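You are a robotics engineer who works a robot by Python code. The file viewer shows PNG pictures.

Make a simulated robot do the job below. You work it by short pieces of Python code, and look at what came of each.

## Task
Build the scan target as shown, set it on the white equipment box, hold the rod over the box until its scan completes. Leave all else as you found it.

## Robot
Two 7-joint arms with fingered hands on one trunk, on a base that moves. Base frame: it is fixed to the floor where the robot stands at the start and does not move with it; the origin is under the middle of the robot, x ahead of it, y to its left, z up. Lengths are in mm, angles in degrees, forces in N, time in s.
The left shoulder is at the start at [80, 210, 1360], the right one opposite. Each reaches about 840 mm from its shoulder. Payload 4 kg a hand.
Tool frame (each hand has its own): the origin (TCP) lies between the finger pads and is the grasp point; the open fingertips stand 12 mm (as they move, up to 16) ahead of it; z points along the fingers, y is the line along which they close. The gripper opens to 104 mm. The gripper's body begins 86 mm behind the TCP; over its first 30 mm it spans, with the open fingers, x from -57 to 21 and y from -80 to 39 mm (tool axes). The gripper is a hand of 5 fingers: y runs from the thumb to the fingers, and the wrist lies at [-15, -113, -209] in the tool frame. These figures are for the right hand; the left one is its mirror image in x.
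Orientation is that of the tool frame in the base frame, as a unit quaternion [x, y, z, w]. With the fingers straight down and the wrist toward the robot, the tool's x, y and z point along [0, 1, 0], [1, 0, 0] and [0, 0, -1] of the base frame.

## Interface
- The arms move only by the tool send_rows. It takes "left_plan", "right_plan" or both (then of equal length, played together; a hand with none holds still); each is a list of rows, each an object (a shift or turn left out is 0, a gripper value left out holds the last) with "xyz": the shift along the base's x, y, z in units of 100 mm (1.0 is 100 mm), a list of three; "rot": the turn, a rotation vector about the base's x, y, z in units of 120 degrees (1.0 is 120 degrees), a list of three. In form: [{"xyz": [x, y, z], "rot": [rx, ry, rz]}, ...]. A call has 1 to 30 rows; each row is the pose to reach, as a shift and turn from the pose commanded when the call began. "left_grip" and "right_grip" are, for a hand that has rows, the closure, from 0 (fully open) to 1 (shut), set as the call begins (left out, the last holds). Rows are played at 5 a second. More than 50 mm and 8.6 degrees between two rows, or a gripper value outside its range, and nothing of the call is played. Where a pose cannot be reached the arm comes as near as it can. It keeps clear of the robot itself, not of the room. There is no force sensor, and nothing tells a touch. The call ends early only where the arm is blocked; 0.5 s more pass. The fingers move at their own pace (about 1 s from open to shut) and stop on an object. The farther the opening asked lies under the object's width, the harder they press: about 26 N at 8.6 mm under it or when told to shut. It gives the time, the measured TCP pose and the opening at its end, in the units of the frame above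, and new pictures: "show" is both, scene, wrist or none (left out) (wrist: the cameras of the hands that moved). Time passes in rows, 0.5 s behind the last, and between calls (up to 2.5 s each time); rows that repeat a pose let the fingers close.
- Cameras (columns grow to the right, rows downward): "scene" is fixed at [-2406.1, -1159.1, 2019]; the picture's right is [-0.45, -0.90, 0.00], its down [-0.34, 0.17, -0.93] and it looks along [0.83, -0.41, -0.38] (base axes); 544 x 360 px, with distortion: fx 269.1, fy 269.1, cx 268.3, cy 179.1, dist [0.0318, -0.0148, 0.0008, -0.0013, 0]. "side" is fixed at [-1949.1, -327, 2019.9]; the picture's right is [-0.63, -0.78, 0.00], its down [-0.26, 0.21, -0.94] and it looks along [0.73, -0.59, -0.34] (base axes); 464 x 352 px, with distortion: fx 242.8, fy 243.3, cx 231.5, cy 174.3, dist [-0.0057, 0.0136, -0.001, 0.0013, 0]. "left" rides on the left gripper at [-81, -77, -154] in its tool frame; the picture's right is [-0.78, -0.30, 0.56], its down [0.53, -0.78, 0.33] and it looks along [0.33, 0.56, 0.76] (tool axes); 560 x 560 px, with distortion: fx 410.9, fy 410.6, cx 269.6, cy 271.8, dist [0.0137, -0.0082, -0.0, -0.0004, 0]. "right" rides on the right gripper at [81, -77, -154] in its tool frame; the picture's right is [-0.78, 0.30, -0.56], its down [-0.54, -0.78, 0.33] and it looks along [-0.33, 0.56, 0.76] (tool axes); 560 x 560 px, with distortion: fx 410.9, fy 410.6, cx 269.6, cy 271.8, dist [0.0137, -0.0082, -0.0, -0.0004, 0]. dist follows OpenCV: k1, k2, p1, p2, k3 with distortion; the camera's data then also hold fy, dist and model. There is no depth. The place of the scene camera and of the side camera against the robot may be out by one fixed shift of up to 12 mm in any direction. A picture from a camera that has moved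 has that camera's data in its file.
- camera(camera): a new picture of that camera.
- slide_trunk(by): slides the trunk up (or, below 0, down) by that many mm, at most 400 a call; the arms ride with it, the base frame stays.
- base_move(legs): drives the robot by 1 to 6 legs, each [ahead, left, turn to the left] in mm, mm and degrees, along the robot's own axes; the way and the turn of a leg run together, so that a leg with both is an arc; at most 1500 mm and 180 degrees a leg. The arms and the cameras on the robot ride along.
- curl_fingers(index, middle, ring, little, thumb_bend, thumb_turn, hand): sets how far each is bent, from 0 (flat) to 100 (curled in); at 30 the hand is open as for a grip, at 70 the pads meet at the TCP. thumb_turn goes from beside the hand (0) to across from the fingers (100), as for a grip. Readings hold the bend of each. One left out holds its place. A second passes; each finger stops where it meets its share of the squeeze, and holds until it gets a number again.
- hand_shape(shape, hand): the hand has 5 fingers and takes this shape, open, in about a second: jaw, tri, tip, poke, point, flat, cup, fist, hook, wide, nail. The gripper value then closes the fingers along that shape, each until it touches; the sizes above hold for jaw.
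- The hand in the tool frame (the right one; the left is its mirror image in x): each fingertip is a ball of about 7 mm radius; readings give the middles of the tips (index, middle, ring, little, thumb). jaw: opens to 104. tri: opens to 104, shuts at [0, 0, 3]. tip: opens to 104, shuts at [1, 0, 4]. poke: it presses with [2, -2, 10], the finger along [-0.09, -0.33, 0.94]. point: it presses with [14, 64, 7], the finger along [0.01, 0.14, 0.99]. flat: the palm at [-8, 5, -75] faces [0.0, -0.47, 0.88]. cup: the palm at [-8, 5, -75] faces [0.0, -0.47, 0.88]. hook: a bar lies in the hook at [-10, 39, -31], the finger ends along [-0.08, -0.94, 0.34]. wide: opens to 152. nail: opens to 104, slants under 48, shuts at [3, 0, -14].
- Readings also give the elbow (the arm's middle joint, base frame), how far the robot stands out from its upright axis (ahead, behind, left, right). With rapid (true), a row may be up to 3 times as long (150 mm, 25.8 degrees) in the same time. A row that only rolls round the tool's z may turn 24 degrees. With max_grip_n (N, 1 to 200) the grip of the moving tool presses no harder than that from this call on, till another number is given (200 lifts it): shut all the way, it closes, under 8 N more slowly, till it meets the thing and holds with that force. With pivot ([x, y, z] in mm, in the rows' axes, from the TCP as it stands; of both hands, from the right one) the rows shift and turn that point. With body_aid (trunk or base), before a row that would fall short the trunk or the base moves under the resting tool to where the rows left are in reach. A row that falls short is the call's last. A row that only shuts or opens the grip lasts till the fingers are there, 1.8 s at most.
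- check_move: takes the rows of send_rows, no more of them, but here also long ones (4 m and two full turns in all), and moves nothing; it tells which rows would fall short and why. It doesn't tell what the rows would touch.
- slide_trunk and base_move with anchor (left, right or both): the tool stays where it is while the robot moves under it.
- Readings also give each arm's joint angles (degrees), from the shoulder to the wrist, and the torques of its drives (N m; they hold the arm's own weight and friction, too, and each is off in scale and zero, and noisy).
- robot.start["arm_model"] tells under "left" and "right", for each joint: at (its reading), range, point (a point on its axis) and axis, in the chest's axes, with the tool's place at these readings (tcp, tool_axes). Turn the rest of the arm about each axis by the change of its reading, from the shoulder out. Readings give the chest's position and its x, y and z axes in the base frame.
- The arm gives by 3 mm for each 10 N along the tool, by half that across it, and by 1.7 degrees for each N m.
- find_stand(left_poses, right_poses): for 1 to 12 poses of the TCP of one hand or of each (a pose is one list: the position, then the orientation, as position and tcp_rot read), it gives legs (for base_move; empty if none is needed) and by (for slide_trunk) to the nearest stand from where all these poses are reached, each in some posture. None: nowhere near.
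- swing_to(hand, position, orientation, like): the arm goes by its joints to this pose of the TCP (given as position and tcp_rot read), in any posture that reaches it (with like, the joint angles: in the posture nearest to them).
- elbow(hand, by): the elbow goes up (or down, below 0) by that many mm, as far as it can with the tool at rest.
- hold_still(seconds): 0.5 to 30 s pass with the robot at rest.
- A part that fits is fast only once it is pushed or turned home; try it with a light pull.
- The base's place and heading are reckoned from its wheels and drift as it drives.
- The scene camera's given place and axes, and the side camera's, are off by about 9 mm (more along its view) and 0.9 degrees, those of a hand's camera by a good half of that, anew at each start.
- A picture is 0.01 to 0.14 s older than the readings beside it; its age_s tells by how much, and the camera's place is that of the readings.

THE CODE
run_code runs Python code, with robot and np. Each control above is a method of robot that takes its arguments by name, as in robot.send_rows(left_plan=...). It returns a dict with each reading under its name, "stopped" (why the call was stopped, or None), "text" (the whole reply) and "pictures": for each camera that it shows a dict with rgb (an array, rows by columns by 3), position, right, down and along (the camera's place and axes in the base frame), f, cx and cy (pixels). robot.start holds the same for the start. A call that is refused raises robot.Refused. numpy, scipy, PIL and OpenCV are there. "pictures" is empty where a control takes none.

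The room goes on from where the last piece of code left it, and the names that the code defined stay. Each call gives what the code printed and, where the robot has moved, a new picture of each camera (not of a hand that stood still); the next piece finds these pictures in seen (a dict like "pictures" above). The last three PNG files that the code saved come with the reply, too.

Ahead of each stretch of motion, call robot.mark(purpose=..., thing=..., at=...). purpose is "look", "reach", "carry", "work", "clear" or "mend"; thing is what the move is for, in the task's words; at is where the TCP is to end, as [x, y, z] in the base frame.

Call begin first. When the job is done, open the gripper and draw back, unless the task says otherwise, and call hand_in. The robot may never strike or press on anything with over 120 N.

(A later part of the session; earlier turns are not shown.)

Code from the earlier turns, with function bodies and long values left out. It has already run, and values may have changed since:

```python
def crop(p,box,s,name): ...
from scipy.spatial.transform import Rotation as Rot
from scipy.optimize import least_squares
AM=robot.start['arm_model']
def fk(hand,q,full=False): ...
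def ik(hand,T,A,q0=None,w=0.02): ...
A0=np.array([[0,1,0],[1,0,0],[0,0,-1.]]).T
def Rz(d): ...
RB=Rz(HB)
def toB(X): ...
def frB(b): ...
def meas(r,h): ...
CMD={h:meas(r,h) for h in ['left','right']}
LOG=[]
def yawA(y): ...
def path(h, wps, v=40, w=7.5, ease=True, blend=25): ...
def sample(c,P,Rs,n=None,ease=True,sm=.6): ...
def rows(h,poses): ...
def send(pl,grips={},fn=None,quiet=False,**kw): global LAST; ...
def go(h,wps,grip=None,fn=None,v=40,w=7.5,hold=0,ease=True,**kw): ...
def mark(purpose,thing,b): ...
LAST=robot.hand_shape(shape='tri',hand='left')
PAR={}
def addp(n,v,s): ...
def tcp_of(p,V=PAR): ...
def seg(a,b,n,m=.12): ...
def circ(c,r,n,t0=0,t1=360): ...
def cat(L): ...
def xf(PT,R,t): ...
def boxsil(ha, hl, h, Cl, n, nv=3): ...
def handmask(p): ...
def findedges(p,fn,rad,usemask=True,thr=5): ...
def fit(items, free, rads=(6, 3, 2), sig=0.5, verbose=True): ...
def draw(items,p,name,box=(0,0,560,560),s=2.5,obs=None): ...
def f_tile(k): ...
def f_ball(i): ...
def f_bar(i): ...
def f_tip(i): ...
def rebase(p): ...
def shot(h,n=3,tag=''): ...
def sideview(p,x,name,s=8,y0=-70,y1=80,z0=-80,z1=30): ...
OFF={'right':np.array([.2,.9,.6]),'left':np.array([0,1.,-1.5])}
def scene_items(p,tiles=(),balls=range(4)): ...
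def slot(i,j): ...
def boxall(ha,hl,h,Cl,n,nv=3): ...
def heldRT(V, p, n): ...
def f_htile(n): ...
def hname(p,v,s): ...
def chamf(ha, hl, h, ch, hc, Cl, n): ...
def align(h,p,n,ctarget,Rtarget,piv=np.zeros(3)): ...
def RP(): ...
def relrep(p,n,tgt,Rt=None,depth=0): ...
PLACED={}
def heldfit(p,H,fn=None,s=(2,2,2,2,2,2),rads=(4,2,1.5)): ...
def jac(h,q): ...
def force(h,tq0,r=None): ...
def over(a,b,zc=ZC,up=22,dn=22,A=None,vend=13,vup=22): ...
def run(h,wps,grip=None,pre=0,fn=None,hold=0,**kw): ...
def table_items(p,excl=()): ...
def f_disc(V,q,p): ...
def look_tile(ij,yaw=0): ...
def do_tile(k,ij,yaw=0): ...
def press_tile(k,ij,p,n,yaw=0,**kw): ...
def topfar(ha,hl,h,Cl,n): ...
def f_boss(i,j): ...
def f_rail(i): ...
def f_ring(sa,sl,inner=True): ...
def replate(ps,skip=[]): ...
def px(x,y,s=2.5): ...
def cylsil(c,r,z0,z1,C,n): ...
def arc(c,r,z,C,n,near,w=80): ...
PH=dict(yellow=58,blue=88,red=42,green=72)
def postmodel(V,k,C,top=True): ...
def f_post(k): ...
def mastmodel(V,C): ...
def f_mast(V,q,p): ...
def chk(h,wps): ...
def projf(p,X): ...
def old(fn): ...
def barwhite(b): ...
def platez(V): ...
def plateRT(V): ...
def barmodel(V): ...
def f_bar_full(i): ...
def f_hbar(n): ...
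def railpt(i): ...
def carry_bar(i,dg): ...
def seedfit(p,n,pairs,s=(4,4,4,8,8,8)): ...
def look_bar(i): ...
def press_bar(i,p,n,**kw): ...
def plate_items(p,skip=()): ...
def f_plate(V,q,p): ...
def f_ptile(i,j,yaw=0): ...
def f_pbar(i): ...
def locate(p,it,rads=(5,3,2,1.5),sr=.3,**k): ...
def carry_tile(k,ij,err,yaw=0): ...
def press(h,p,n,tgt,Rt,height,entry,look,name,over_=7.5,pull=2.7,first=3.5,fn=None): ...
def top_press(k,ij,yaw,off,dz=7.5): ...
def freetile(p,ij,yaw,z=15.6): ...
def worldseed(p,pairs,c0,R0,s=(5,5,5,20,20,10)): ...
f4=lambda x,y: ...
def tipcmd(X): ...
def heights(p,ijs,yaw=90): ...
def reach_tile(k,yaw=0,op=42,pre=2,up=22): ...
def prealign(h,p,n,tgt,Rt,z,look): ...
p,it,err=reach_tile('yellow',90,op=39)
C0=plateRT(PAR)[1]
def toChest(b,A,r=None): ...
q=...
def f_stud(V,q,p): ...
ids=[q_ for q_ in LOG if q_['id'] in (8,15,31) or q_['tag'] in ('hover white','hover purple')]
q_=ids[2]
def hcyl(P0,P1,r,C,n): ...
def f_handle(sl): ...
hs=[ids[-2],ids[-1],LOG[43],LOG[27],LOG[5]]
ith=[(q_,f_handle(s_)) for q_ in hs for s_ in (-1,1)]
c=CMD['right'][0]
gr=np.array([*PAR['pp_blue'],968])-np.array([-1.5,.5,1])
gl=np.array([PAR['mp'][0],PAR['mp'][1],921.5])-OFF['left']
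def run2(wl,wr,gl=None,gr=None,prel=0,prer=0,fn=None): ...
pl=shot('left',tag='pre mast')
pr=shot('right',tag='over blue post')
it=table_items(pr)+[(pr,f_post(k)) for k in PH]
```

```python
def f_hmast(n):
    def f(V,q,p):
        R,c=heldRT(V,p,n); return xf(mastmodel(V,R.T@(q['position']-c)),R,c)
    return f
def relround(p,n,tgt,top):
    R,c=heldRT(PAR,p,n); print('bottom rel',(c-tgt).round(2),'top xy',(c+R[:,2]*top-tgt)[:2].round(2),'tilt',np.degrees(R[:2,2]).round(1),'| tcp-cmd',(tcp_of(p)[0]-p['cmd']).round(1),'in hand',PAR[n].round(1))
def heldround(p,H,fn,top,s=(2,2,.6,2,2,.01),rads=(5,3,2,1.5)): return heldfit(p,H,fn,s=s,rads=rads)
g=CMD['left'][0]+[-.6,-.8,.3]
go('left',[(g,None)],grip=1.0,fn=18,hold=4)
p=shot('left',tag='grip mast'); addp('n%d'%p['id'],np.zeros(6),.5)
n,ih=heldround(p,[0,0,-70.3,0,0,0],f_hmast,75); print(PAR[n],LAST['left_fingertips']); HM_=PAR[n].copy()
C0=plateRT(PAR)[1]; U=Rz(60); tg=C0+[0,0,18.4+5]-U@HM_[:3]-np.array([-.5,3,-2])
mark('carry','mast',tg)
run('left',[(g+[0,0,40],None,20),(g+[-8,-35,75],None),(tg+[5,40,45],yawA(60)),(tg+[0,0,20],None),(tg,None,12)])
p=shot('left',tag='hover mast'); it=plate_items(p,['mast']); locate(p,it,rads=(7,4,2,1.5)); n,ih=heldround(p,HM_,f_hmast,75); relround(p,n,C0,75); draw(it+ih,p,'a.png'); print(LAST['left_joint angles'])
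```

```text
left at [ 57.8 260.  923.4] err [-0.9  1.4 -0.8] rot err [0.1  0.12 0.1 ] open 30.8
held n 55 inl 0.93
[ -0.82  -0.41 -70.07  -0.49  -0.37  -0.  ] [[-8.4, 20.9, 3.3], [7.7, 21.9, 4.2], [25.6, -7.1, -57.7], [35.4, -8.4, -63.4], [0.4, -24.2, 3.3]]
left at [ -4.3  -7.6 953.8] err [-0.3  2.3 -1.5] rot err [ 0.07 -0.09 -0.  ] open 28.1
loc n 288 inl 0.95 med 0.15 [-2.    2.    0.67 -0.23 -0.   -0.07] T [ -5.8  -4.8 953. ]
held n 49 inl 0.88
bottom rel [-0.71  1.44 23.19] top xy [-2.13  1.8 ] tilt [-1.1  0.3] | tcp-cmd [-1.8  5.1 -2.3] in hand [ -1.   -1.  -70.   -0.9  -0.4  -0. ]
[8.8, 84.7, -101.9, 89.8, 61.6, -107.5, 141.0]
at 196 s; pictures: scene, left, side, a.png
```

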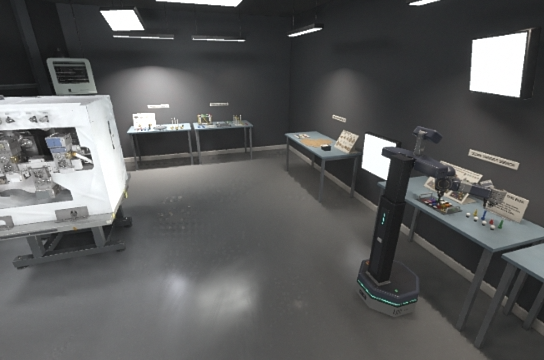

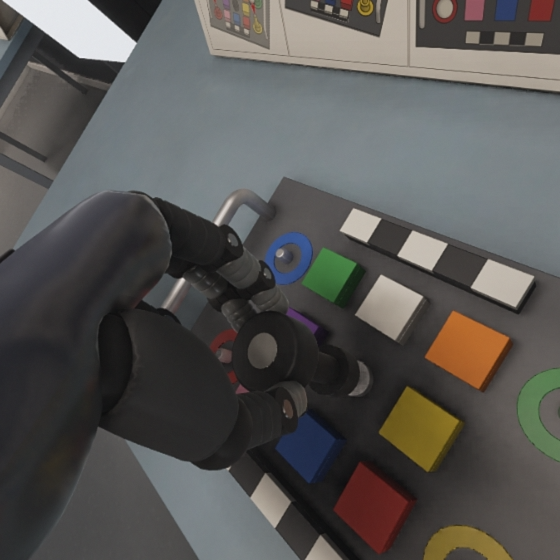

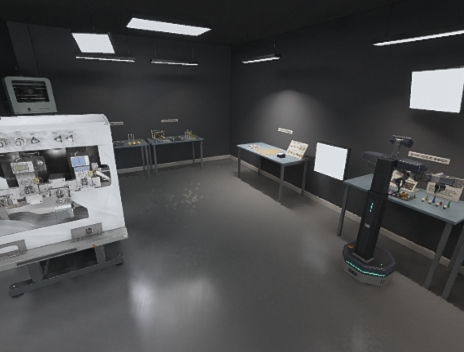

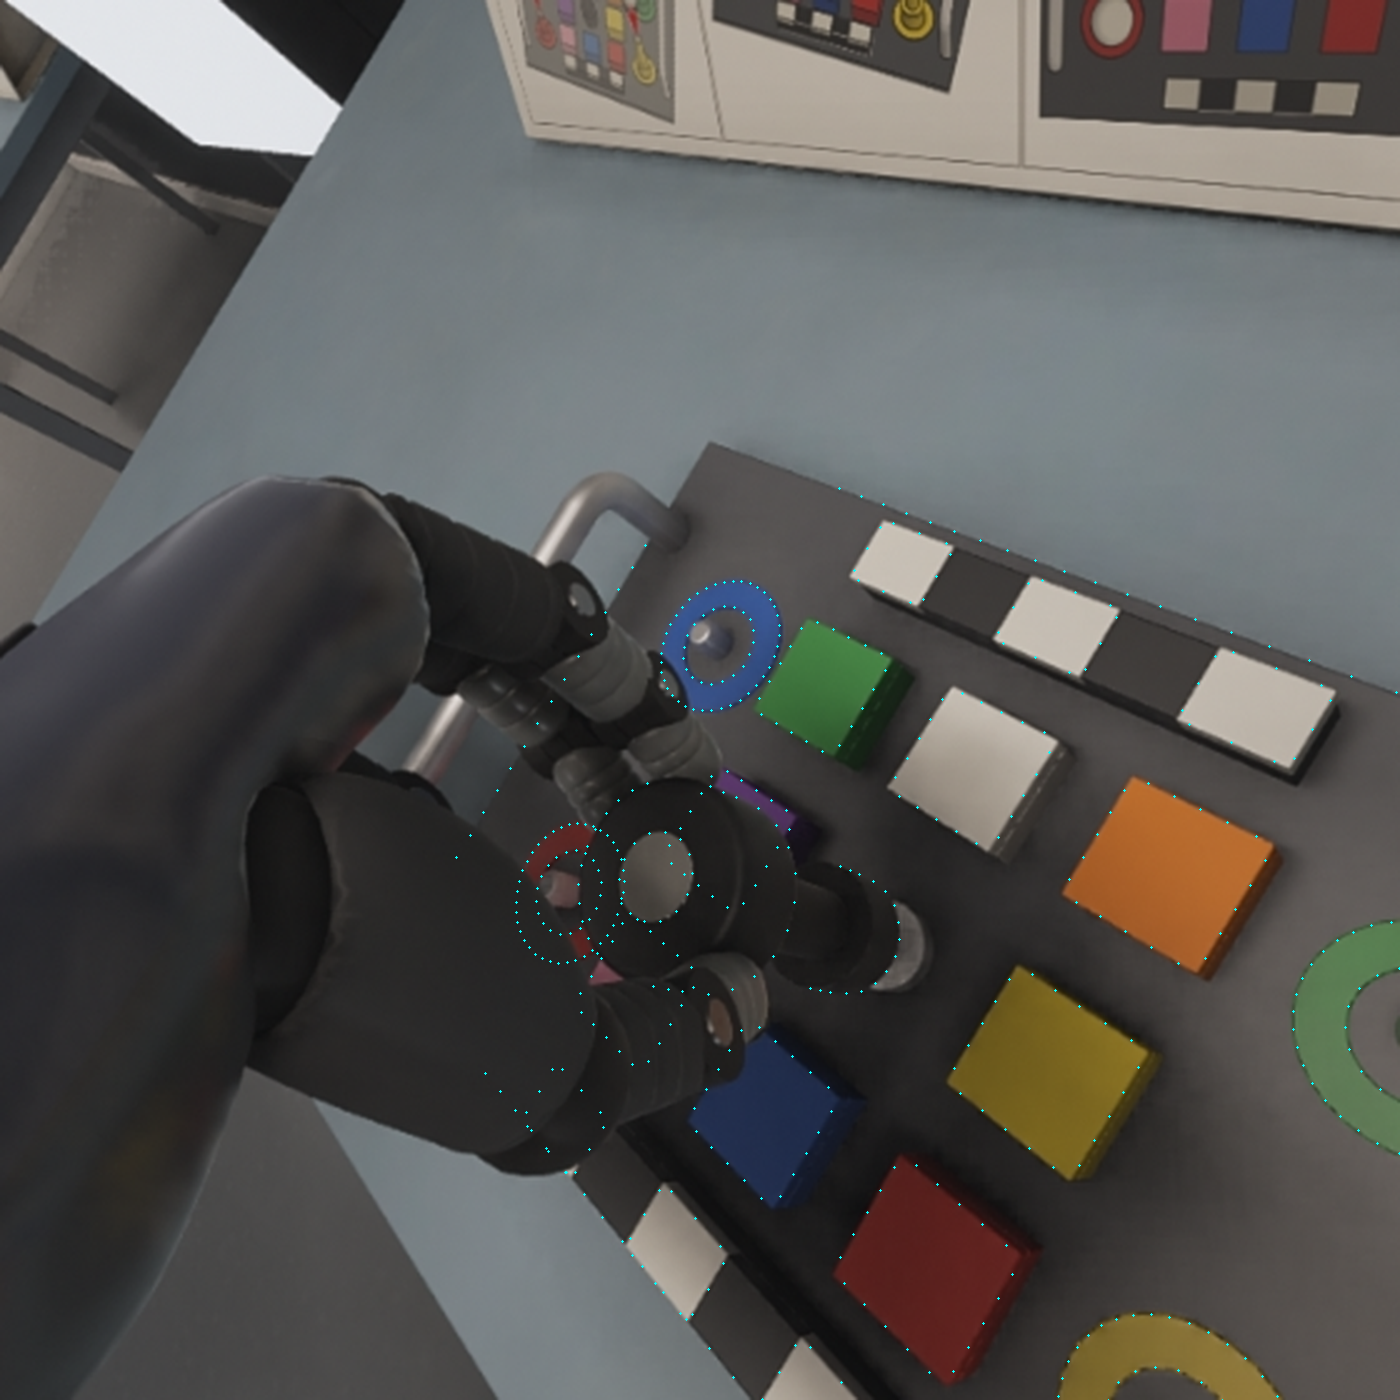

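```python
def alignround(h,p,n,ctarget,k=1.):
    R,c=heldRT(PAR,p,n); z=R[:,2]; ax=np.cross(z,[0,0,1.]); dR=Rot.from_rotvec(ax*k).as_matrix(); T=tcp_of(p)[0]
    return CMD[h][0]+(ctarget+dR@(T-c)-T), dR@CMD[h][1]
def look_mast(H,sz=.6):
    p=shot('left',2); it=plate_items(p,['mast']); locate(p,it,rads=(7,4,2,1.5)); n,ih=heldround(p,H,f_hmast,75,s=(2,2,sz,2,2,.01)); relround(p,n,C0,75); look_mast.d=(ih,p); return p,n
tq0=np.array(LAST['left_joint torques'])
pos,A=alignround('left',p,n,C0+[0,0,0]); mark('work','mast',pos+[0,0,13])
go('left',[(pos+[0,0,20],A,3),(pos+[0,0,14.5],None,2.5)],quiet=True); print(force('left',tq0))
p,n=look_mast(PAR[n])
R,c=heldRT(PAR,p,n)
if c[2]-C0[2]<16.5:
    go('left',[(pos+[0,0,11.5],None,2)],quiet=True); print(force('left',tq0)); p,n=look_mast(PAR[n])
draw(*look_mast.d,'a.png',(200,280,400,420),6)
```

```text
[ 1.   0.4 -2.7]
loc n 283 inl 0.94 med 0.17 [-3.13  1.9   0.29 -0.25  0.03 -0.04] T [ -4.8  -6.7 944.1]
held n 46 inl 0.91
bottom rel [-0.44 -0.26 14.4 ] top xy [-0.73 -0.5 ] tilt [-0.2 -0.2] | tcp-cmd [-2.7  4.9 -2.6] in hand [ -1.   -1.4 -69.8  -0.9  -0.5  -0. ]
[ 1.2 -0.9 -7.1]
loc n 270 inl 0.95 med 0.15 [-2.24  1.74 -0.71 -0.31 -0.06 -0.12] T [ -3.8  -6.7 941.6]
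held n 46 inl 0.91
bottom rel [ 0.11 -0.67 12.1 ] top xy [ 0.21 -0.36] tilt [0.1 0.2] | tcp-cmd [-1.8  4.9 -2.1] in hand [ -1.5  -1.2 -69.6  -0.8  -0.   -0. ]
at 198 s; pictures: scene, left, side, a.png
```

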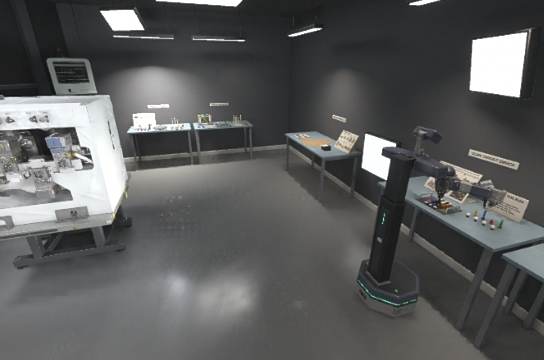

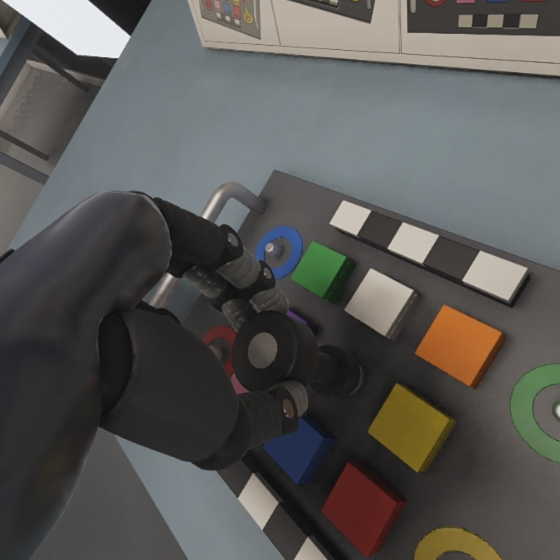

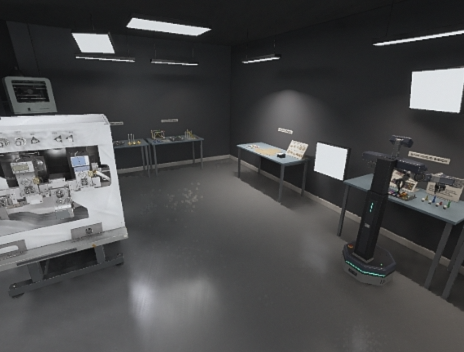

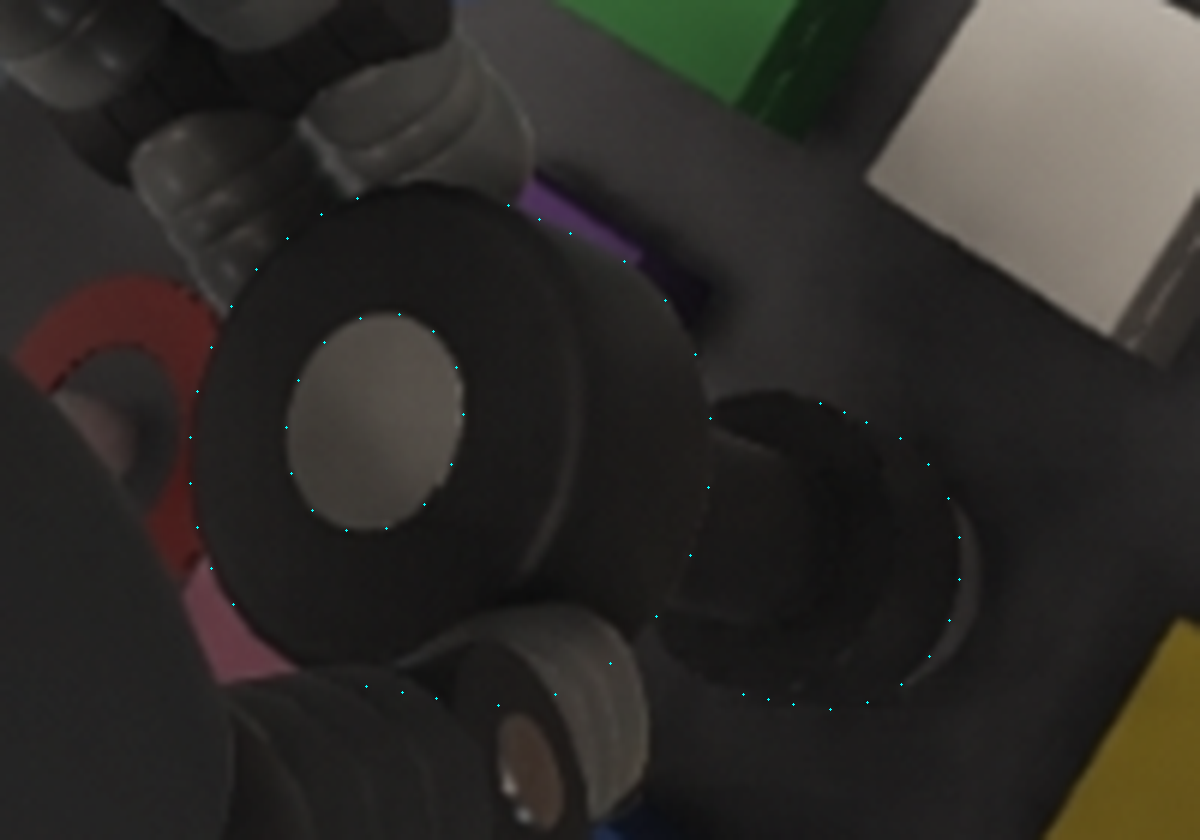

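```python
YAW=60.; HT=np.array([-.5,.3,0])
def turn(deg,dz,dxy=(0,0),step=8.2,**kw):
    global YAW
    p0,a0=CMD['left']; piv=p0+a0@A0.T@HT; nst=int(np.ceil(abs(deg)/step)); poses=[]
    for k in range(1,nst+1):
        u=k/nst; R=Rz(deg*u); poses.append((piv+R@(p0-piv)+np.array([dxy[0]*u,dxy[1]*u,dz*u]),R@a0))
    YAW+=deg; return send({'left':poses},quiet=True,**kw)
def rep():
    T,A=tcp_of(p); print('yaw',YAW,'A vs cmd',Rot.from_matrix(A@CMD['left'][1].T).as_rotvec(degrees=True).round(2),'read',(p['Tr']-p['cmd']).round(1),LAST['left_joint angles'],LAST['left_opening'])
tq0=np.array(LAST['left_joint torques'])
go('left',[(CMD['left'][0]-[0,0,2],None,2)],quiet=True); print(force('left',tq0)); p,n=look_mast(PAR[n]); rep()
turn(-65,-.5); p,n=look_mast(PAR[n]); rep()
draw(*look_mast.d,'a.png')
```

```text
[-1.7  1.3 -1.7]
loc n 270 inl 0.96 med 0.15 [-2.19  1.68 -0.7  -0.29 -0.04 -0.09] T [ -3.9  -6.8 941.5]
held n 47 inl 0.91
bottom rel [ 0.35 -0.75 12.24] top xy [ 0.2  -0.48] tilt [-0.1  0.2] | tcp-cmd [-1.9  4.8 -0.2] in hand [ -1.4  -1.4 -69.3  -0.9  -0.1  -0. ]
yaw 60.0 A vs cmd [-0.13 -0.39  0.02] read [-0.9  2.9  2.3] [7.2, 86.0, -105.5, 87.6, 64.2, -104.1, 141.5] 28.0
loc n 310 inl 0.95 med 0.16 [-0.6   1.3   0.88 -0.09  0.17  0.1 ] T [ -3.2  -7.9 941. ]
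held n 50 inl 0.94
bottom rel [-0.55 -0.48 11.96] top xy [-0.37 -0.39] tilt [0.1 0.1] | tcp-cmd [-1.1  4.3 -0.2] in hand [ -1.3  -1.7 -69.2  -1.1  -0.4  -0. ]
yaw -5.0 A vs cmd [-0.08  0.21  0.12] read [-1.6  2.5  1.5] [26.7, 94.6, -116.0, 109.1, 44.5, -62.9, 96.2] 28.8
at 200 s; pictures: scene, left, side, a.png
```

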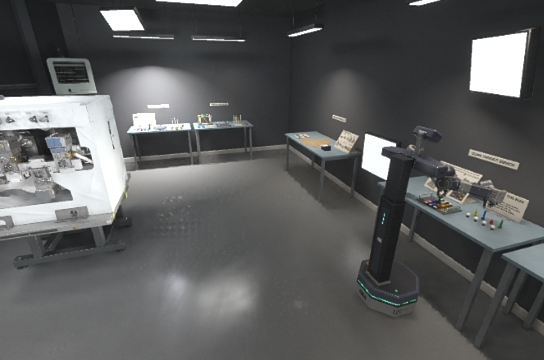

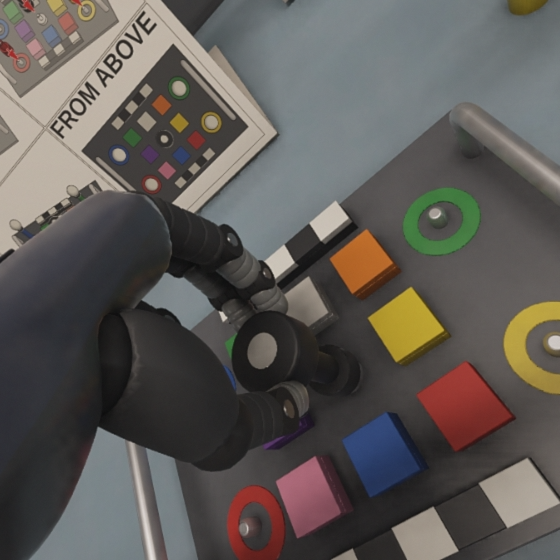

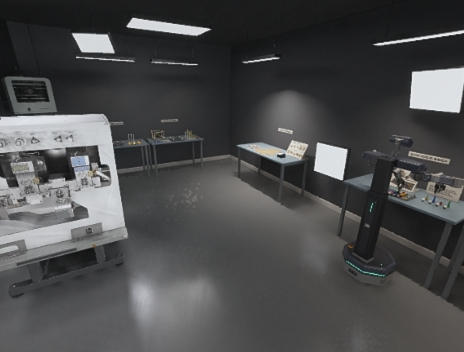

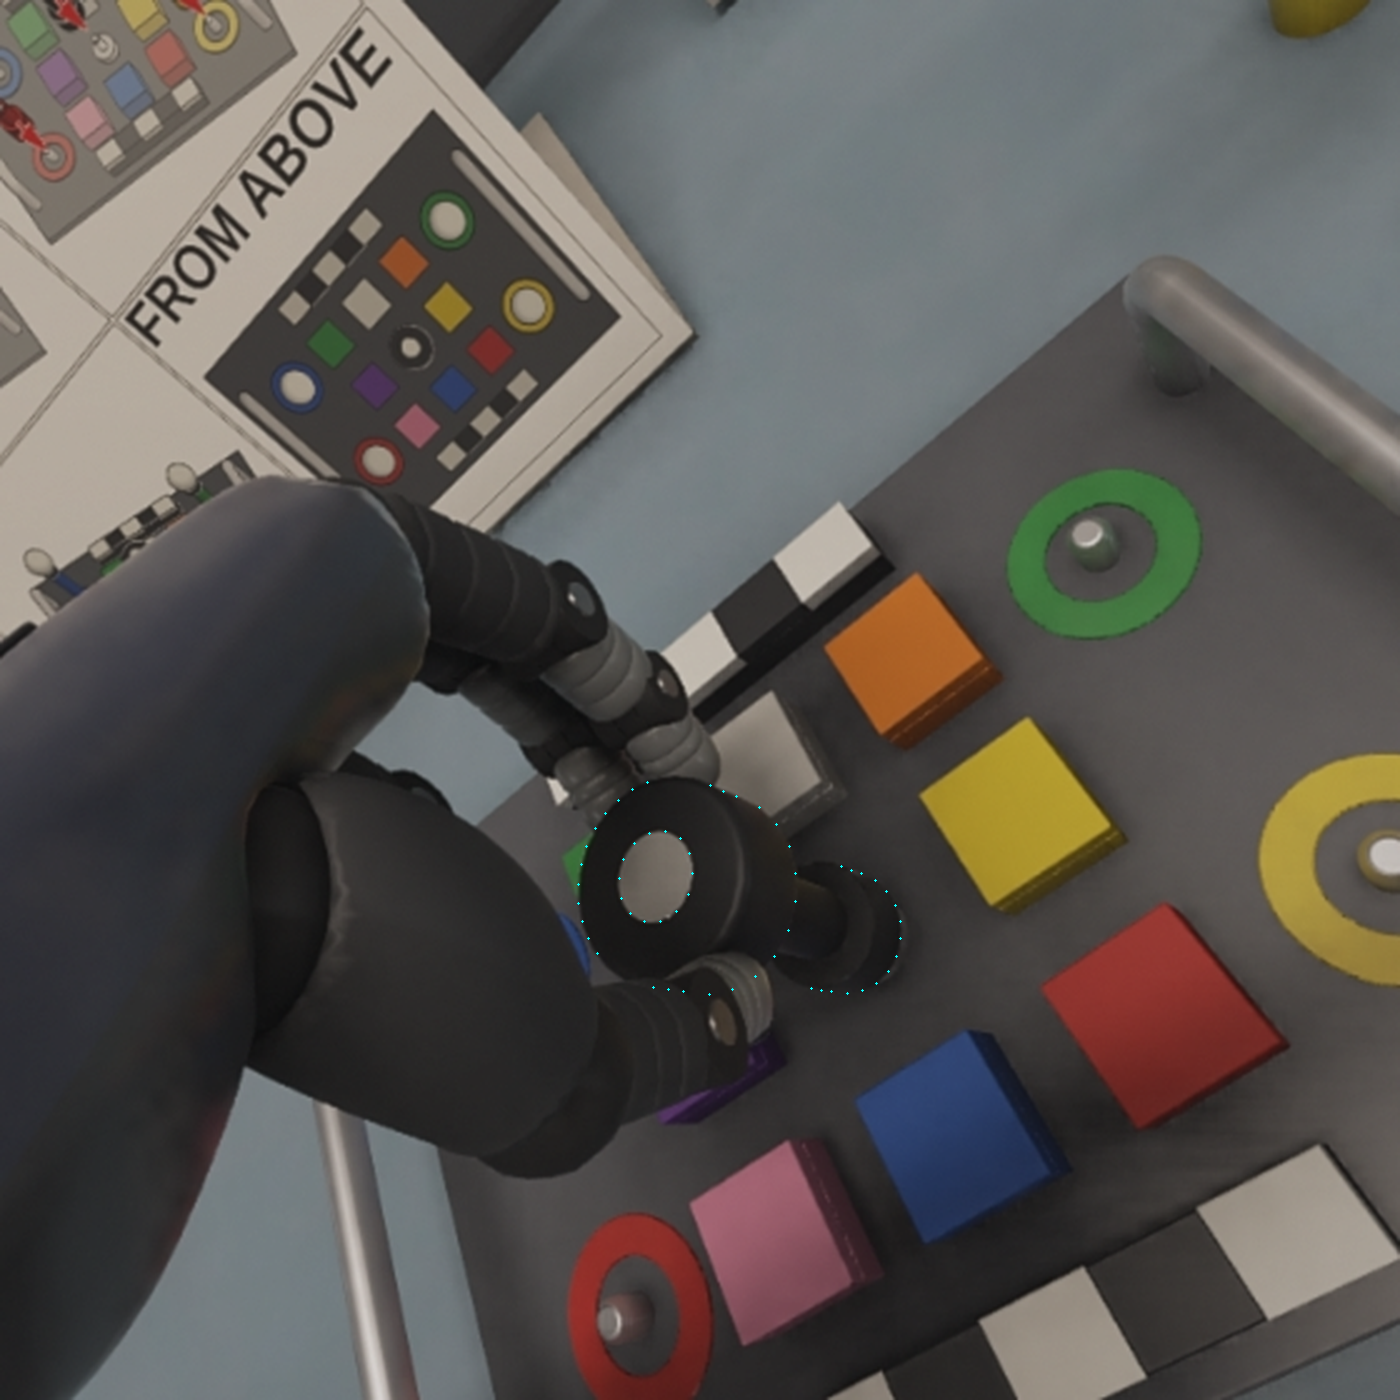

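```python
turn(-73,-.5); p,n=look_mast(PAR[n]); rep()
if abs(PAR['n%d'%p['id']][5])<1.5:
    turn(-73,-.5); p,n=look_mast(PAR[n]); rep()
draw(plate_items(p,['mast'])+look_mast.d[0],p,'a.png')
```

```text
loc n 312 inl 0.98 med 0.2 [-0.74  1.29 -0.39  0.22 -0.01  0.15] T [ -4.   -9.6 940.6]
held n 50 inl 0.96
bottom rel [-0.58  0.29 11.54] top xy [-0.52  0.07] tilt [ 0.  -0.2] | tcp-cmd [-1.3  2.8 -0.1] in hand [ -1.7  -1.9 -69.2  -1.   -0.4  -0. ]
yaw -78.0 A vs cmd [0.2  0.15 0.51] read [-3.1  2.3  1.4] [40.2, 50.6, -70.3, 92.7, 71.1, -77.1, -38.1] 28.5
loc n 268 inl 0.98 med 0.21 [-2.57 -1.42  0.    0.16 -0.16  0.24] T [ -6.1  -9.1 940.3]
held n 51 inl 0.96
bottom rel [ 0.2   0.67 11.24] top xy [0.03 0.1 ] tilt [-0.1 -0.4] | tcp-cmd [-2.9  2.8  0.2] in hand [ -1.8  -1.6 -69.2  -0.9  -0.2  -0. ]
yaw -151.0 A vs cmd [0.53 0.06 0.4 ] read [-2.   2.7  2.7] [16.3, 66.8, -69.7, 57.6, 94.4, -106.5, -108.6] 28.6
at 206 s; pictures: scene, left, side, a.png
```

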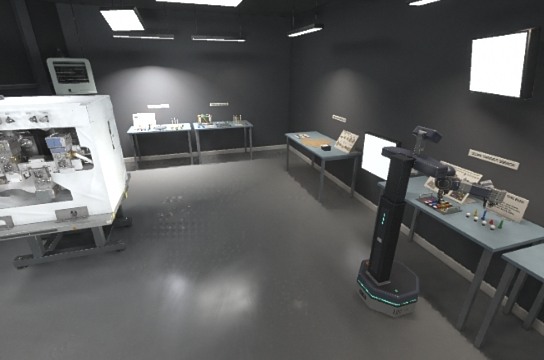

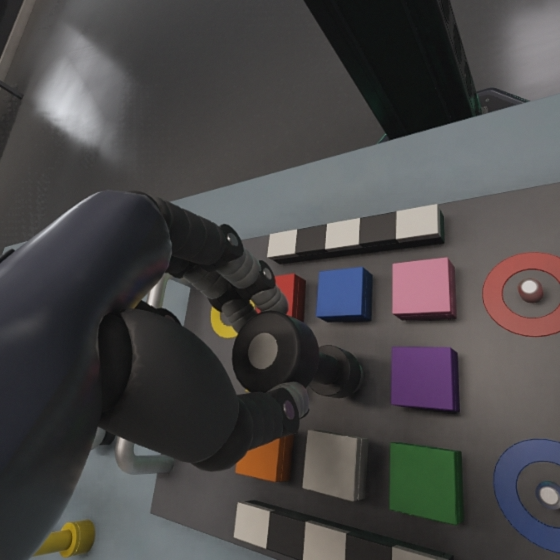

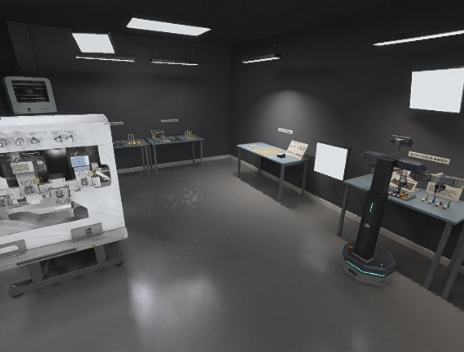

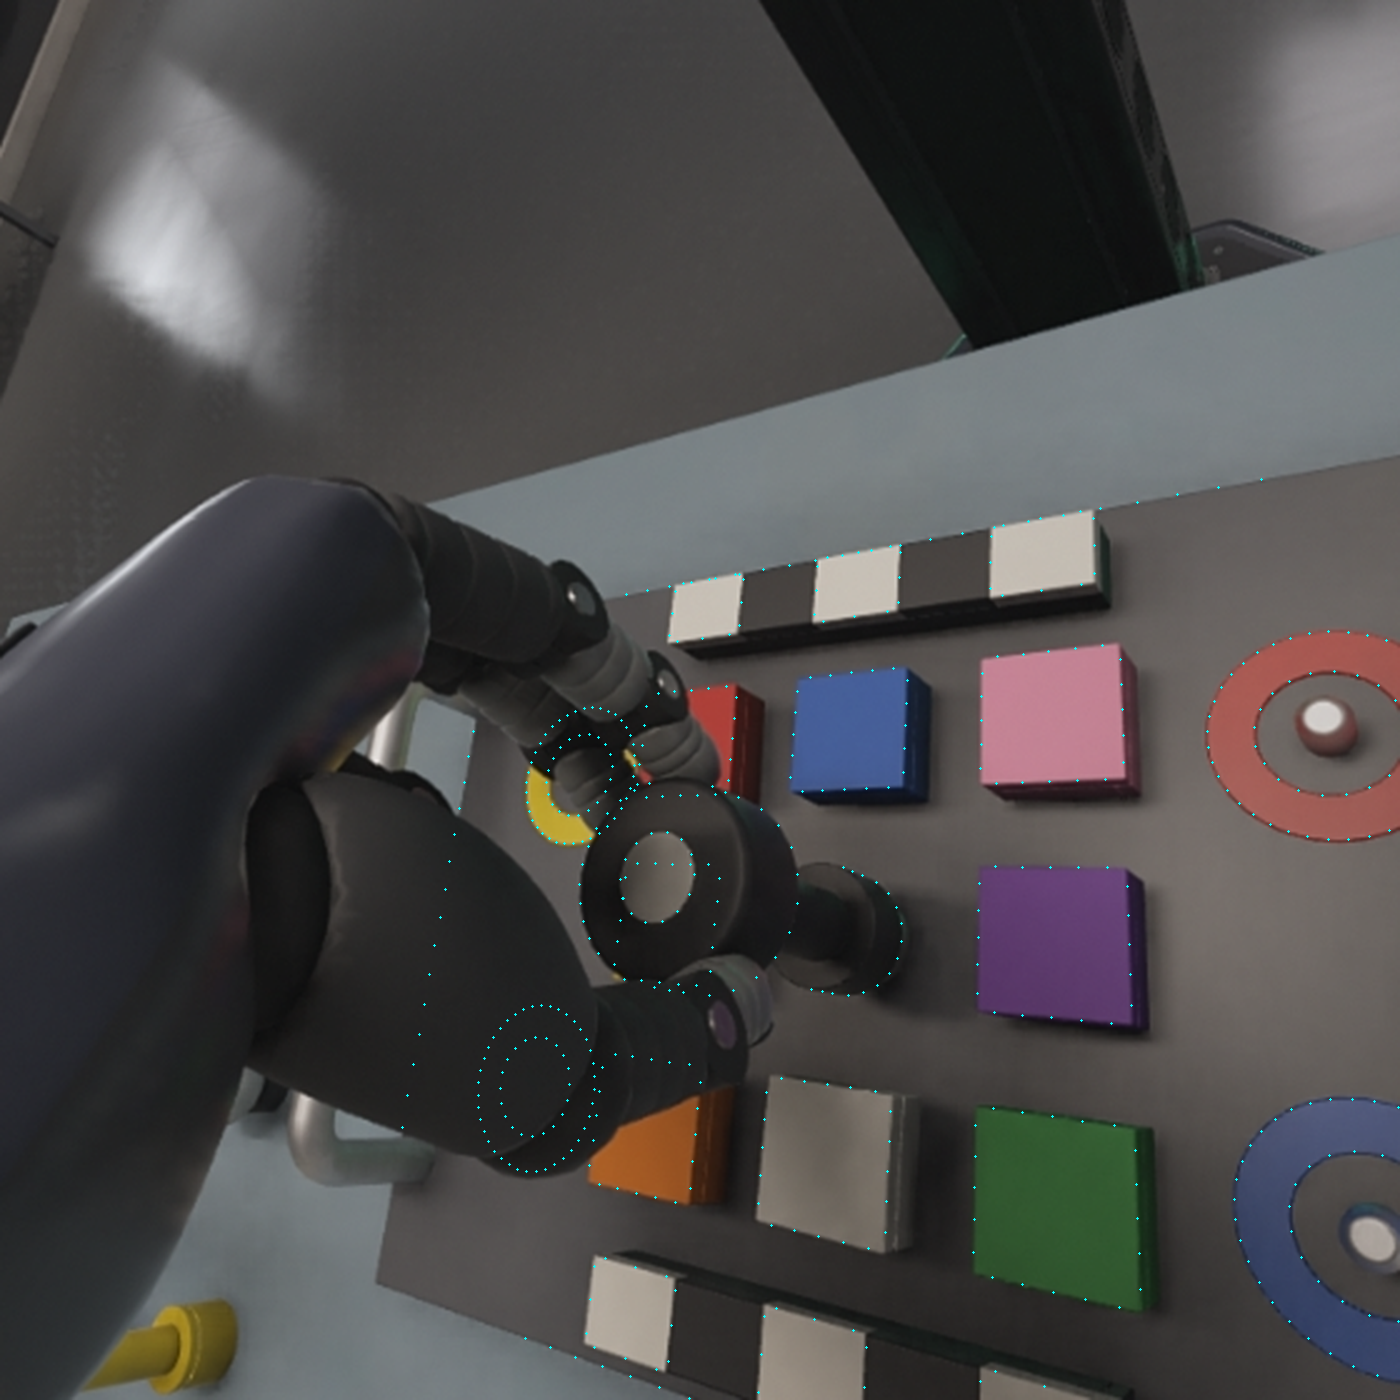

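```python
PIV=(CMD['left'][0]+CMD['left'][1]@A0.T@HT)[:2]; print(PIV,CMD['left'][0],Rot.from_matrix(CMD['left'][1]@yawA(YAW).T).as_rotvec(degrees=True))
def roll(y1,z1,step,grip=None,pre=0,fn=None,hold=0):
    global YAW
    z0=CMD['left'][0][2]; nst=int(np.ceil(abs(y1-YAW)/step))+1; wv=np.ones(nst); wv[0]=wv[-1]=.5; us=np.cumsum(wv)/wv.sum()
    poses=[CMD['left']]*pre+[(np.r_[PIV,z0+(z1-z0)*u],yawA(YAW+(y1-YAW)*u)) for u in us]; poses+=[poses[-1]]*hold
    r=send({'left':poses},{'left':grip},fn,quiet=True); YAW=y1; return r
def mastz(): return heldRT(PAR,p,n)[1][2]-C0[2]
ZB=mastz(); PIV=CMD['left'][0][:2]*0+PIV+[-.3,0]
mark('work','mast',(*PIV,CMD['left'][0][2]))
def regrip(y=60):
    global p,n
    zc=C0[2]+ZB+69.8+2.3
    roll(y,zc,15,grip=1-54/104,pre=2)
    p,n=look_mast([-1.5,-1.5,-69.8,0,0,0],sz=1.5); rep()
regrip()
```

```text
[ -2.54 -11.91] [ -3.12 -11.89 940.16] [-0.8  -0.79 -0.  ]
loc n 283 inl 0.96 med 0.16 [-3.24  1.38 -0.34 -0.31  0.04 -0.02] T [ -4.6  -7.7 940.7]
held n 53 inl 0.91
bottom rel [ 0.3  -0.57 11.15] top xy [ 0.12 -0.2 ] tilt [-0.1  0.3] | tcp-cmd [-1.8  4.3 -2.5] in hand [ -0.4  -0.6 -69.6  -0.2   0.2  -0. ]
yaw 60 A vs cmd [-0.03 -0.03 -0.17] read [-0.9  2.2 -0.3] [-41.3, 32.1, 7.0, 88.2, -46.1, -115.3, 73.0] 53.9
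at 212 s; pictures: scene, left, side
```

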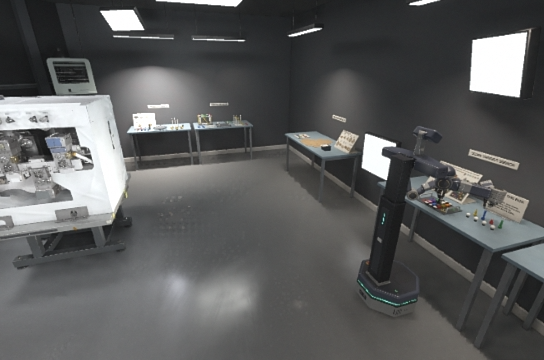

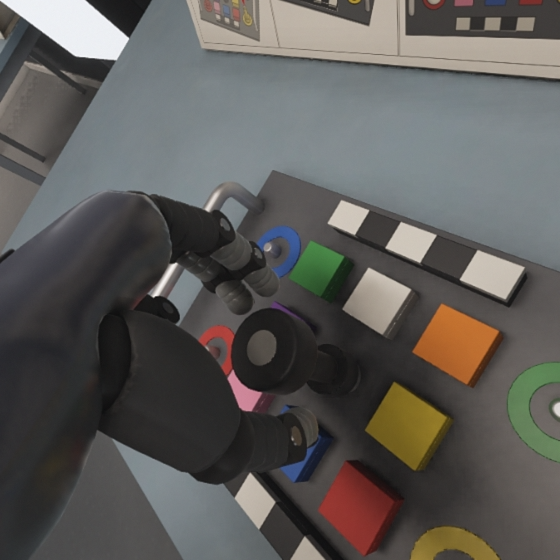

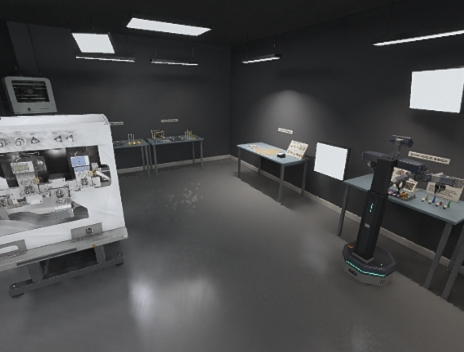

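```python
print(toB(LAST['left_elbow']),toB(LAST['right_elbow']))
poses=[(np.r_[PIV,CMD['left'][0][2]],yawA(y)) for y in np.arange(45,-151,-15)]
x=robot.check_move(left_plan=rows('left',poses)); print(x['text']); print([k for k in x])
T,A,Pj=fk('left',LAST['left_joint angles'],True); Rc=np.array(LAST['chest axes']).T; print([toB(Rc@v+LAST['chest position']).round() for v in Pj])
crop(robot.camera(camera='scene')['pictures']['scene'],(370,120,544,260),7,'a.png')
```

```text
[-284.95   35.3   989.3 ] [-201.92 -521.6  1222.5 ]
left hand would fall short: row 13, 14 (row 13: joint 6, 7 at its end (1 is at the shoulder); short by 1.0 mm and 45.0 degrees; another posture of the arm reaches the last pose; with body_aid the robot looks for a place from which the rows are in reach)
left fingertips at the last pose, as now bent (base frame): [[-1190.0, -3443.0, 938.0], [-1205.0, -3450.0, 939.0], [-1208.0, -3493.0, 997.0], [-1218.0, -3498.0, 1004.0], [-1175.0, -3511.0, 939.0]]
['stopped', 'text', 'left hand would fall short', 'left fingertips at the last pose, as now bent (base frame)', 'pictures']
[array([-392.,  131., 1320.]), array([-392.,  131., 1250.]), array([-356.,   99., 1173.]), array([-287.,   35.,  985.]), array([-225.,   -4., 1050.]), array([ -77., -101., 1152.]), array([ -56.,  -64., 1096.])]
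at 212 s; pictures: scene, side, a.png
```

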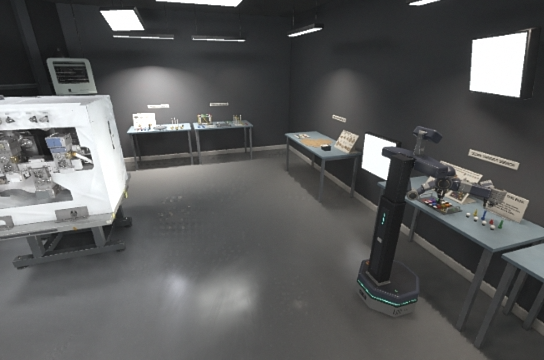

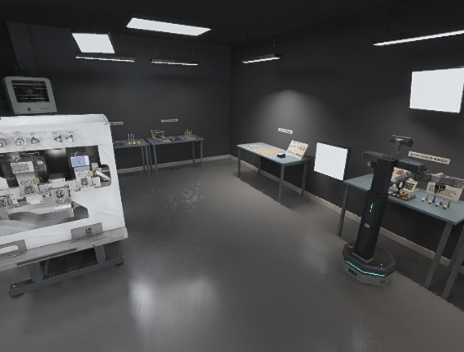

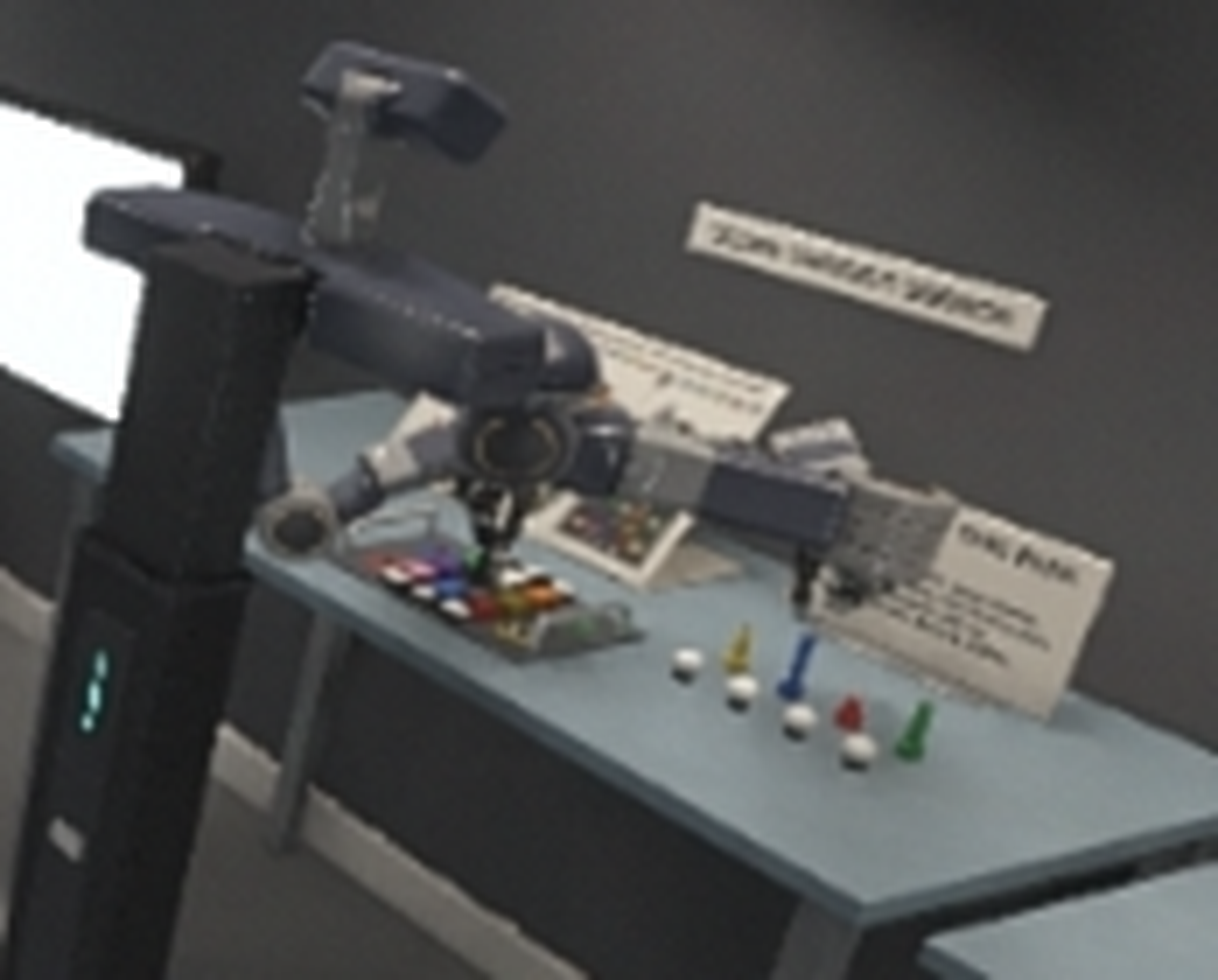

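```python
LAST=robot.elbow(hand='left',by=220); print(LAST['stopped'],LAST['left_joint angles'],toB(LAST['left_elbow']),meas(LAST,'left')[0]-CMD['left'][0])
def test(ys):
    poses=[(np.r_[PIV,CMD['left'][0][2]],yawA(y)) for y in ys]
    print(robot.check_move(left_plan=rows('left',poses))['text'].split('\n')[0])
test(np.arange(45,-151,-15)); test(list(np.arange(30,-151,-30))+list(np.arange(-120,61,30))+list(np.arange(30,-151,-30)))
p,n=look_mast([-1.5,-1.5,-69.8,0,0,0],sz=1.5)
```

```text
None [-81.2, 79.5, 99.8, 88.2, -112.5, -59.3, 63.3] [-361.74 -163.64 1201.7 ] [-1.06  1.96 -0.81]
left hand would fall short: row 13, 14 (row 13: joint 6, 7 at its end (1 is at the shoulder); short by 1.0 mm and 45.0 degrees; another posture of the arm reaches the last pose; with body_aid the robot looks for a place from which the rows are in reach)
left hand would fall short: row 7, 8, 12, 21 (row 7: joint 6, 7 at its end (1 is at the shoulder); short by 1.0 mm and 29.0 degrees; another posture of the arm reaches the last pose; with body_aid the robot looks for a place from which the rows are in reach)
loc n 283 inl 0.96 med 0.16 [-3.33  2.98 -0.1  -0.23 -0.05  0.03] T [ -4.7  -7.8 940.1]
held n 51 inl 0.96
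bottom rel [ 0.33 -0.57 11.16] top xy [ 0.18 -0.17] tilt [-0.1  0.3] | tcp-cmd [-1.9  4.1 -3.1] in hand [  0.1  -0.3 -69.1   0.   -0.1  -0. ]
at 214 s; pictures: scene, side
```

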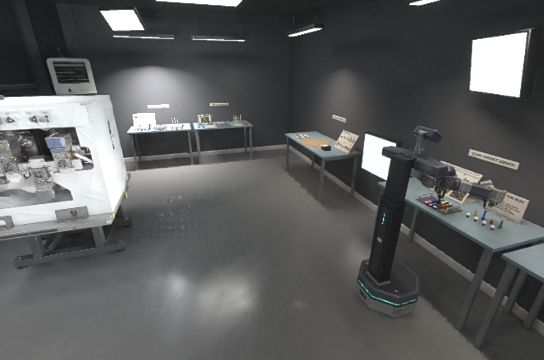

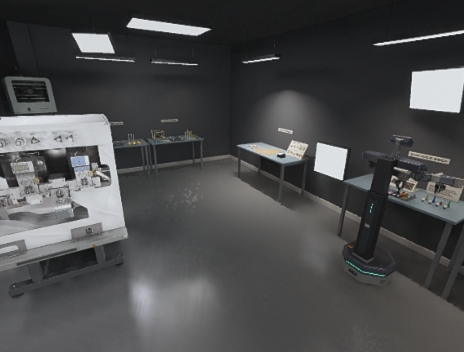

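```python
def swivel(h,q):
    T,A,Pj=fk(h,q,True); S_,E,W=Pj[1],Pj[3],Pj[5]; u=(W-S_)/np.linalg.norm(W-S_); e=E-S_; e=e-u*(e@u)
    dn=np.array([0,0,-1.]); dn=dn-u*(dn@u); dn/=np.linalg.norm(dn); out=np.cross(u,dn)*(1 if h=='left' else -1)
    return np.degrees(np.arctan2(e@out,e@dn))
def iksw(h,T,A,phi,q0):
    def f(q):
        t,a=fk(h,q); return np.r_[t-T,Rot.from_matrix(a@A.T).as_rotvec()*300,(swivel(h,q)-phi)*3]
    o=least_squares(f,np.array(q0,float),max_nfev=40); rg=np.array(AM[h]['range'])
    return o.x,np.linalg.norm(o.fun),np.min(np.minimum(o.x-rg[:,0],rg[:,1]-o.x))
print(swivel('left',LAST['left_joint angles']),swivel('left',[7.2,86,-105.5,87.6,64.2,-104.1,141.5]),swivel('left',[-41.3,32.1,7.0,88.2,-46.1,-115.3,73.0]),swivel('left',[16.3,66.8,-69.7,57.6,94.4,-106.5,-108.6]))
phis=[-75,-60,-45,-30,-15,0,15,30,45,60,75,90,105]; print('    ',phis)
qy=np.array([-41.3,32.1,7.0,88.2,-46.1,-115.3,73.0])
for y in [60,45,30,15,0,-15,-30,-60,-90,-105,-120,-135,-150]:
    TA=toChest(np.r_[PIV,943],yawA(y)); qy,_,_=iksw('left',*TA,0,qy); res={}
    for seq in ([0,15,30,45,60,75,90,105],[-15,-30,-45,-60,-75]):
        q=qy
        for ph in seq: q,e,mg=iksw('left',*TA,ph,q); res[ph]=round(mg) if e<1 else None
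    print(y,[res[k] for k in phis])
```

```text
-89.59291928071382 98.56598778317128 -3.7856556922417637 61.408808844258985
     [-75, -60, -45, -30, -15, 0, 15, 30, 45, 60, 75, 90, 105]
60 [26, 27, 25, 15, 6, -1, -7, -10, -10, -7, -1, 7, 16]
45 [22, 23, 27, 22, 13, 5, 0, -4, -4, -1, 4, 12, 21]
30 [21, 21, 24, 28, 20, 12, 7, 4, 4, 7, 12, 19, 28]
15 [21, 21, 23, 31, 25, 19, 15, 13, 13, 16, 21, 28, 33]
0 [24, 24, 26, 32, 28, 24, 22, 21, 23, 27, 32, 39, 33]
-15 [29, 29, 30, 31, 27, 26, 26, 28, 32, 37, 38, 38, 33]
-30 [36, 32, 28, 25, 24, 25, 28, 33, 39, 40, 40, 40, 33]
-60 [18, 13, 11, 10, 13, 17, 24, 32, 41, 49, 49, 44, 34]
-90 [5, -1, -3, -3, 0, 5, 13, 21, 31, 41, 51, 44, 35]
-105 [0, -5, -8, -8, -6, -1, 6, 14, 23, 33, 42, 44, 32]
-120 [-3, -9, -12, -13, -11, -6, 0, 7, 16, 24, 32, 40, 29]
-135 [-6, -11, -15, -16, -15, -11, -6, 1, 8, 16, 23, 30, 29]
-150 [-7, -13, -17, -19, -18, -16, -11, -6, 1, 8, 15, 21, 26]
at 214 s; pictures: none, as the robot has not moved
```

```python
def sw(): print('swivel',round(swivel('left',LAST['left_joint angles'])),LAST['left_joint angles'],toB(LAST['left_elbow']).round())
z=CMD['left'][0][2]
roll(60,z,8,grip=1.0,fn=18,pre=3); roll(-45,z-1.2,8.4); sw()
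p,n=look_mast([-1.3,-1.3,-69.4,0,0,0],sz=1.); rep()
test(np.arange(-60,-151,-15))
```

```text
swivel -28 [-53.7, 32.2, 58.1, 104.7, 1.0, -98.1, -50.7] [-316.   -1.  992.]
loc n 337 inl 0.96 med 0.2 [-0.65  1.57  0.5   0.01  0.11  0.13] T [ -4.3  -9.  940.1]
held n 49 inl 0.94
bottom rel [-0.79  0.03 11.18] top xy [-0.58 -0.06] tilt [ 0.2 -0.1] | tcp-cmd [-1.5  2.9 -1.9] in hand [ -1.3   0.4 -69.    0.2  -0.2   0. ]
yaw -45 A vs cmd [0.04 0.42 0.09] read [-2.6  1.  -0.6] [-53.7, 32.2, 58.1, 104.7, 1.0, -98.1, -50.7] 29.3
every row is in reach
at 221 s; pictures: scene, left, side
```

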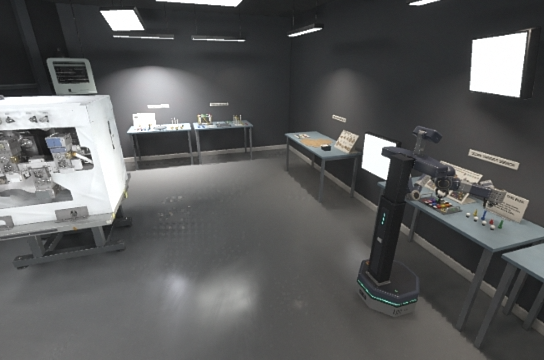

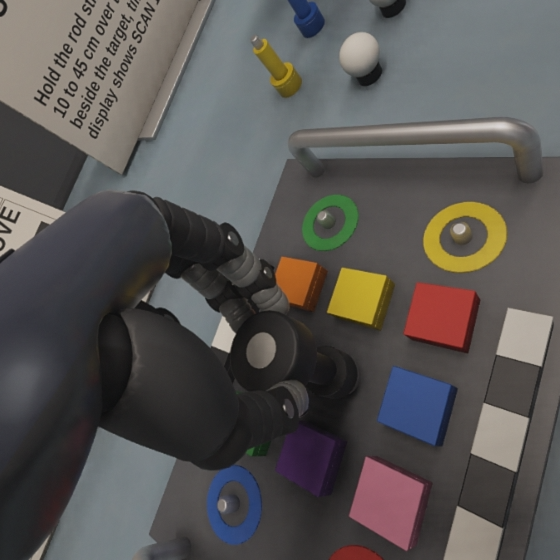

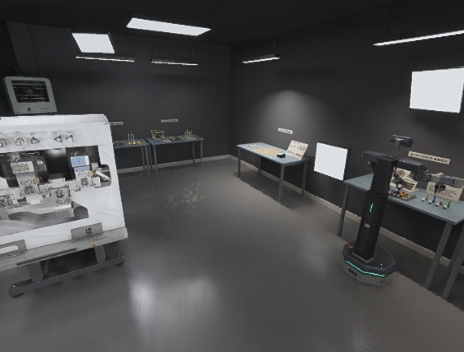

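```python
roll(-150,CMD['left'][0][2]-1.8,8.4); sw()
p,n=look_mast(PAR[n],sz=1.); rep()
test(list(np.arange(-135,31,15))+list(np.arange(15,-151,-15)))
```

```text
swivel 43 [11.1, 59.4, -51.2, 56.5, 78.2, -115.6, -108.5] [-149.  194. 1090.]
loc n 270 inl 0.99 med 0.2 [-1.72 -0.02 -0.36  0.3  -0.27 -0.09] T [ -5.8  -7.8 939.3]
held n 49 inl 0.96
bottom rel [ 0.22  0.6  10.38] top xy [-0.05  0.01] tilt [-0.2 -0.5] | tcp-cmd [-3.   4.1 -0.9] in hand [ -1.4   0.8 -69.    0.2   0.3   0. ]
yaw -150 A vs cmd [0.48 0.12 0.11] read [-2.   4.8  0.2] [11.1, 59.4, -51.2, 56.5, 78.2, -115.6, -108.5] 28.9
every row is in reach
at 224 s; pictures: scene, left, side
```

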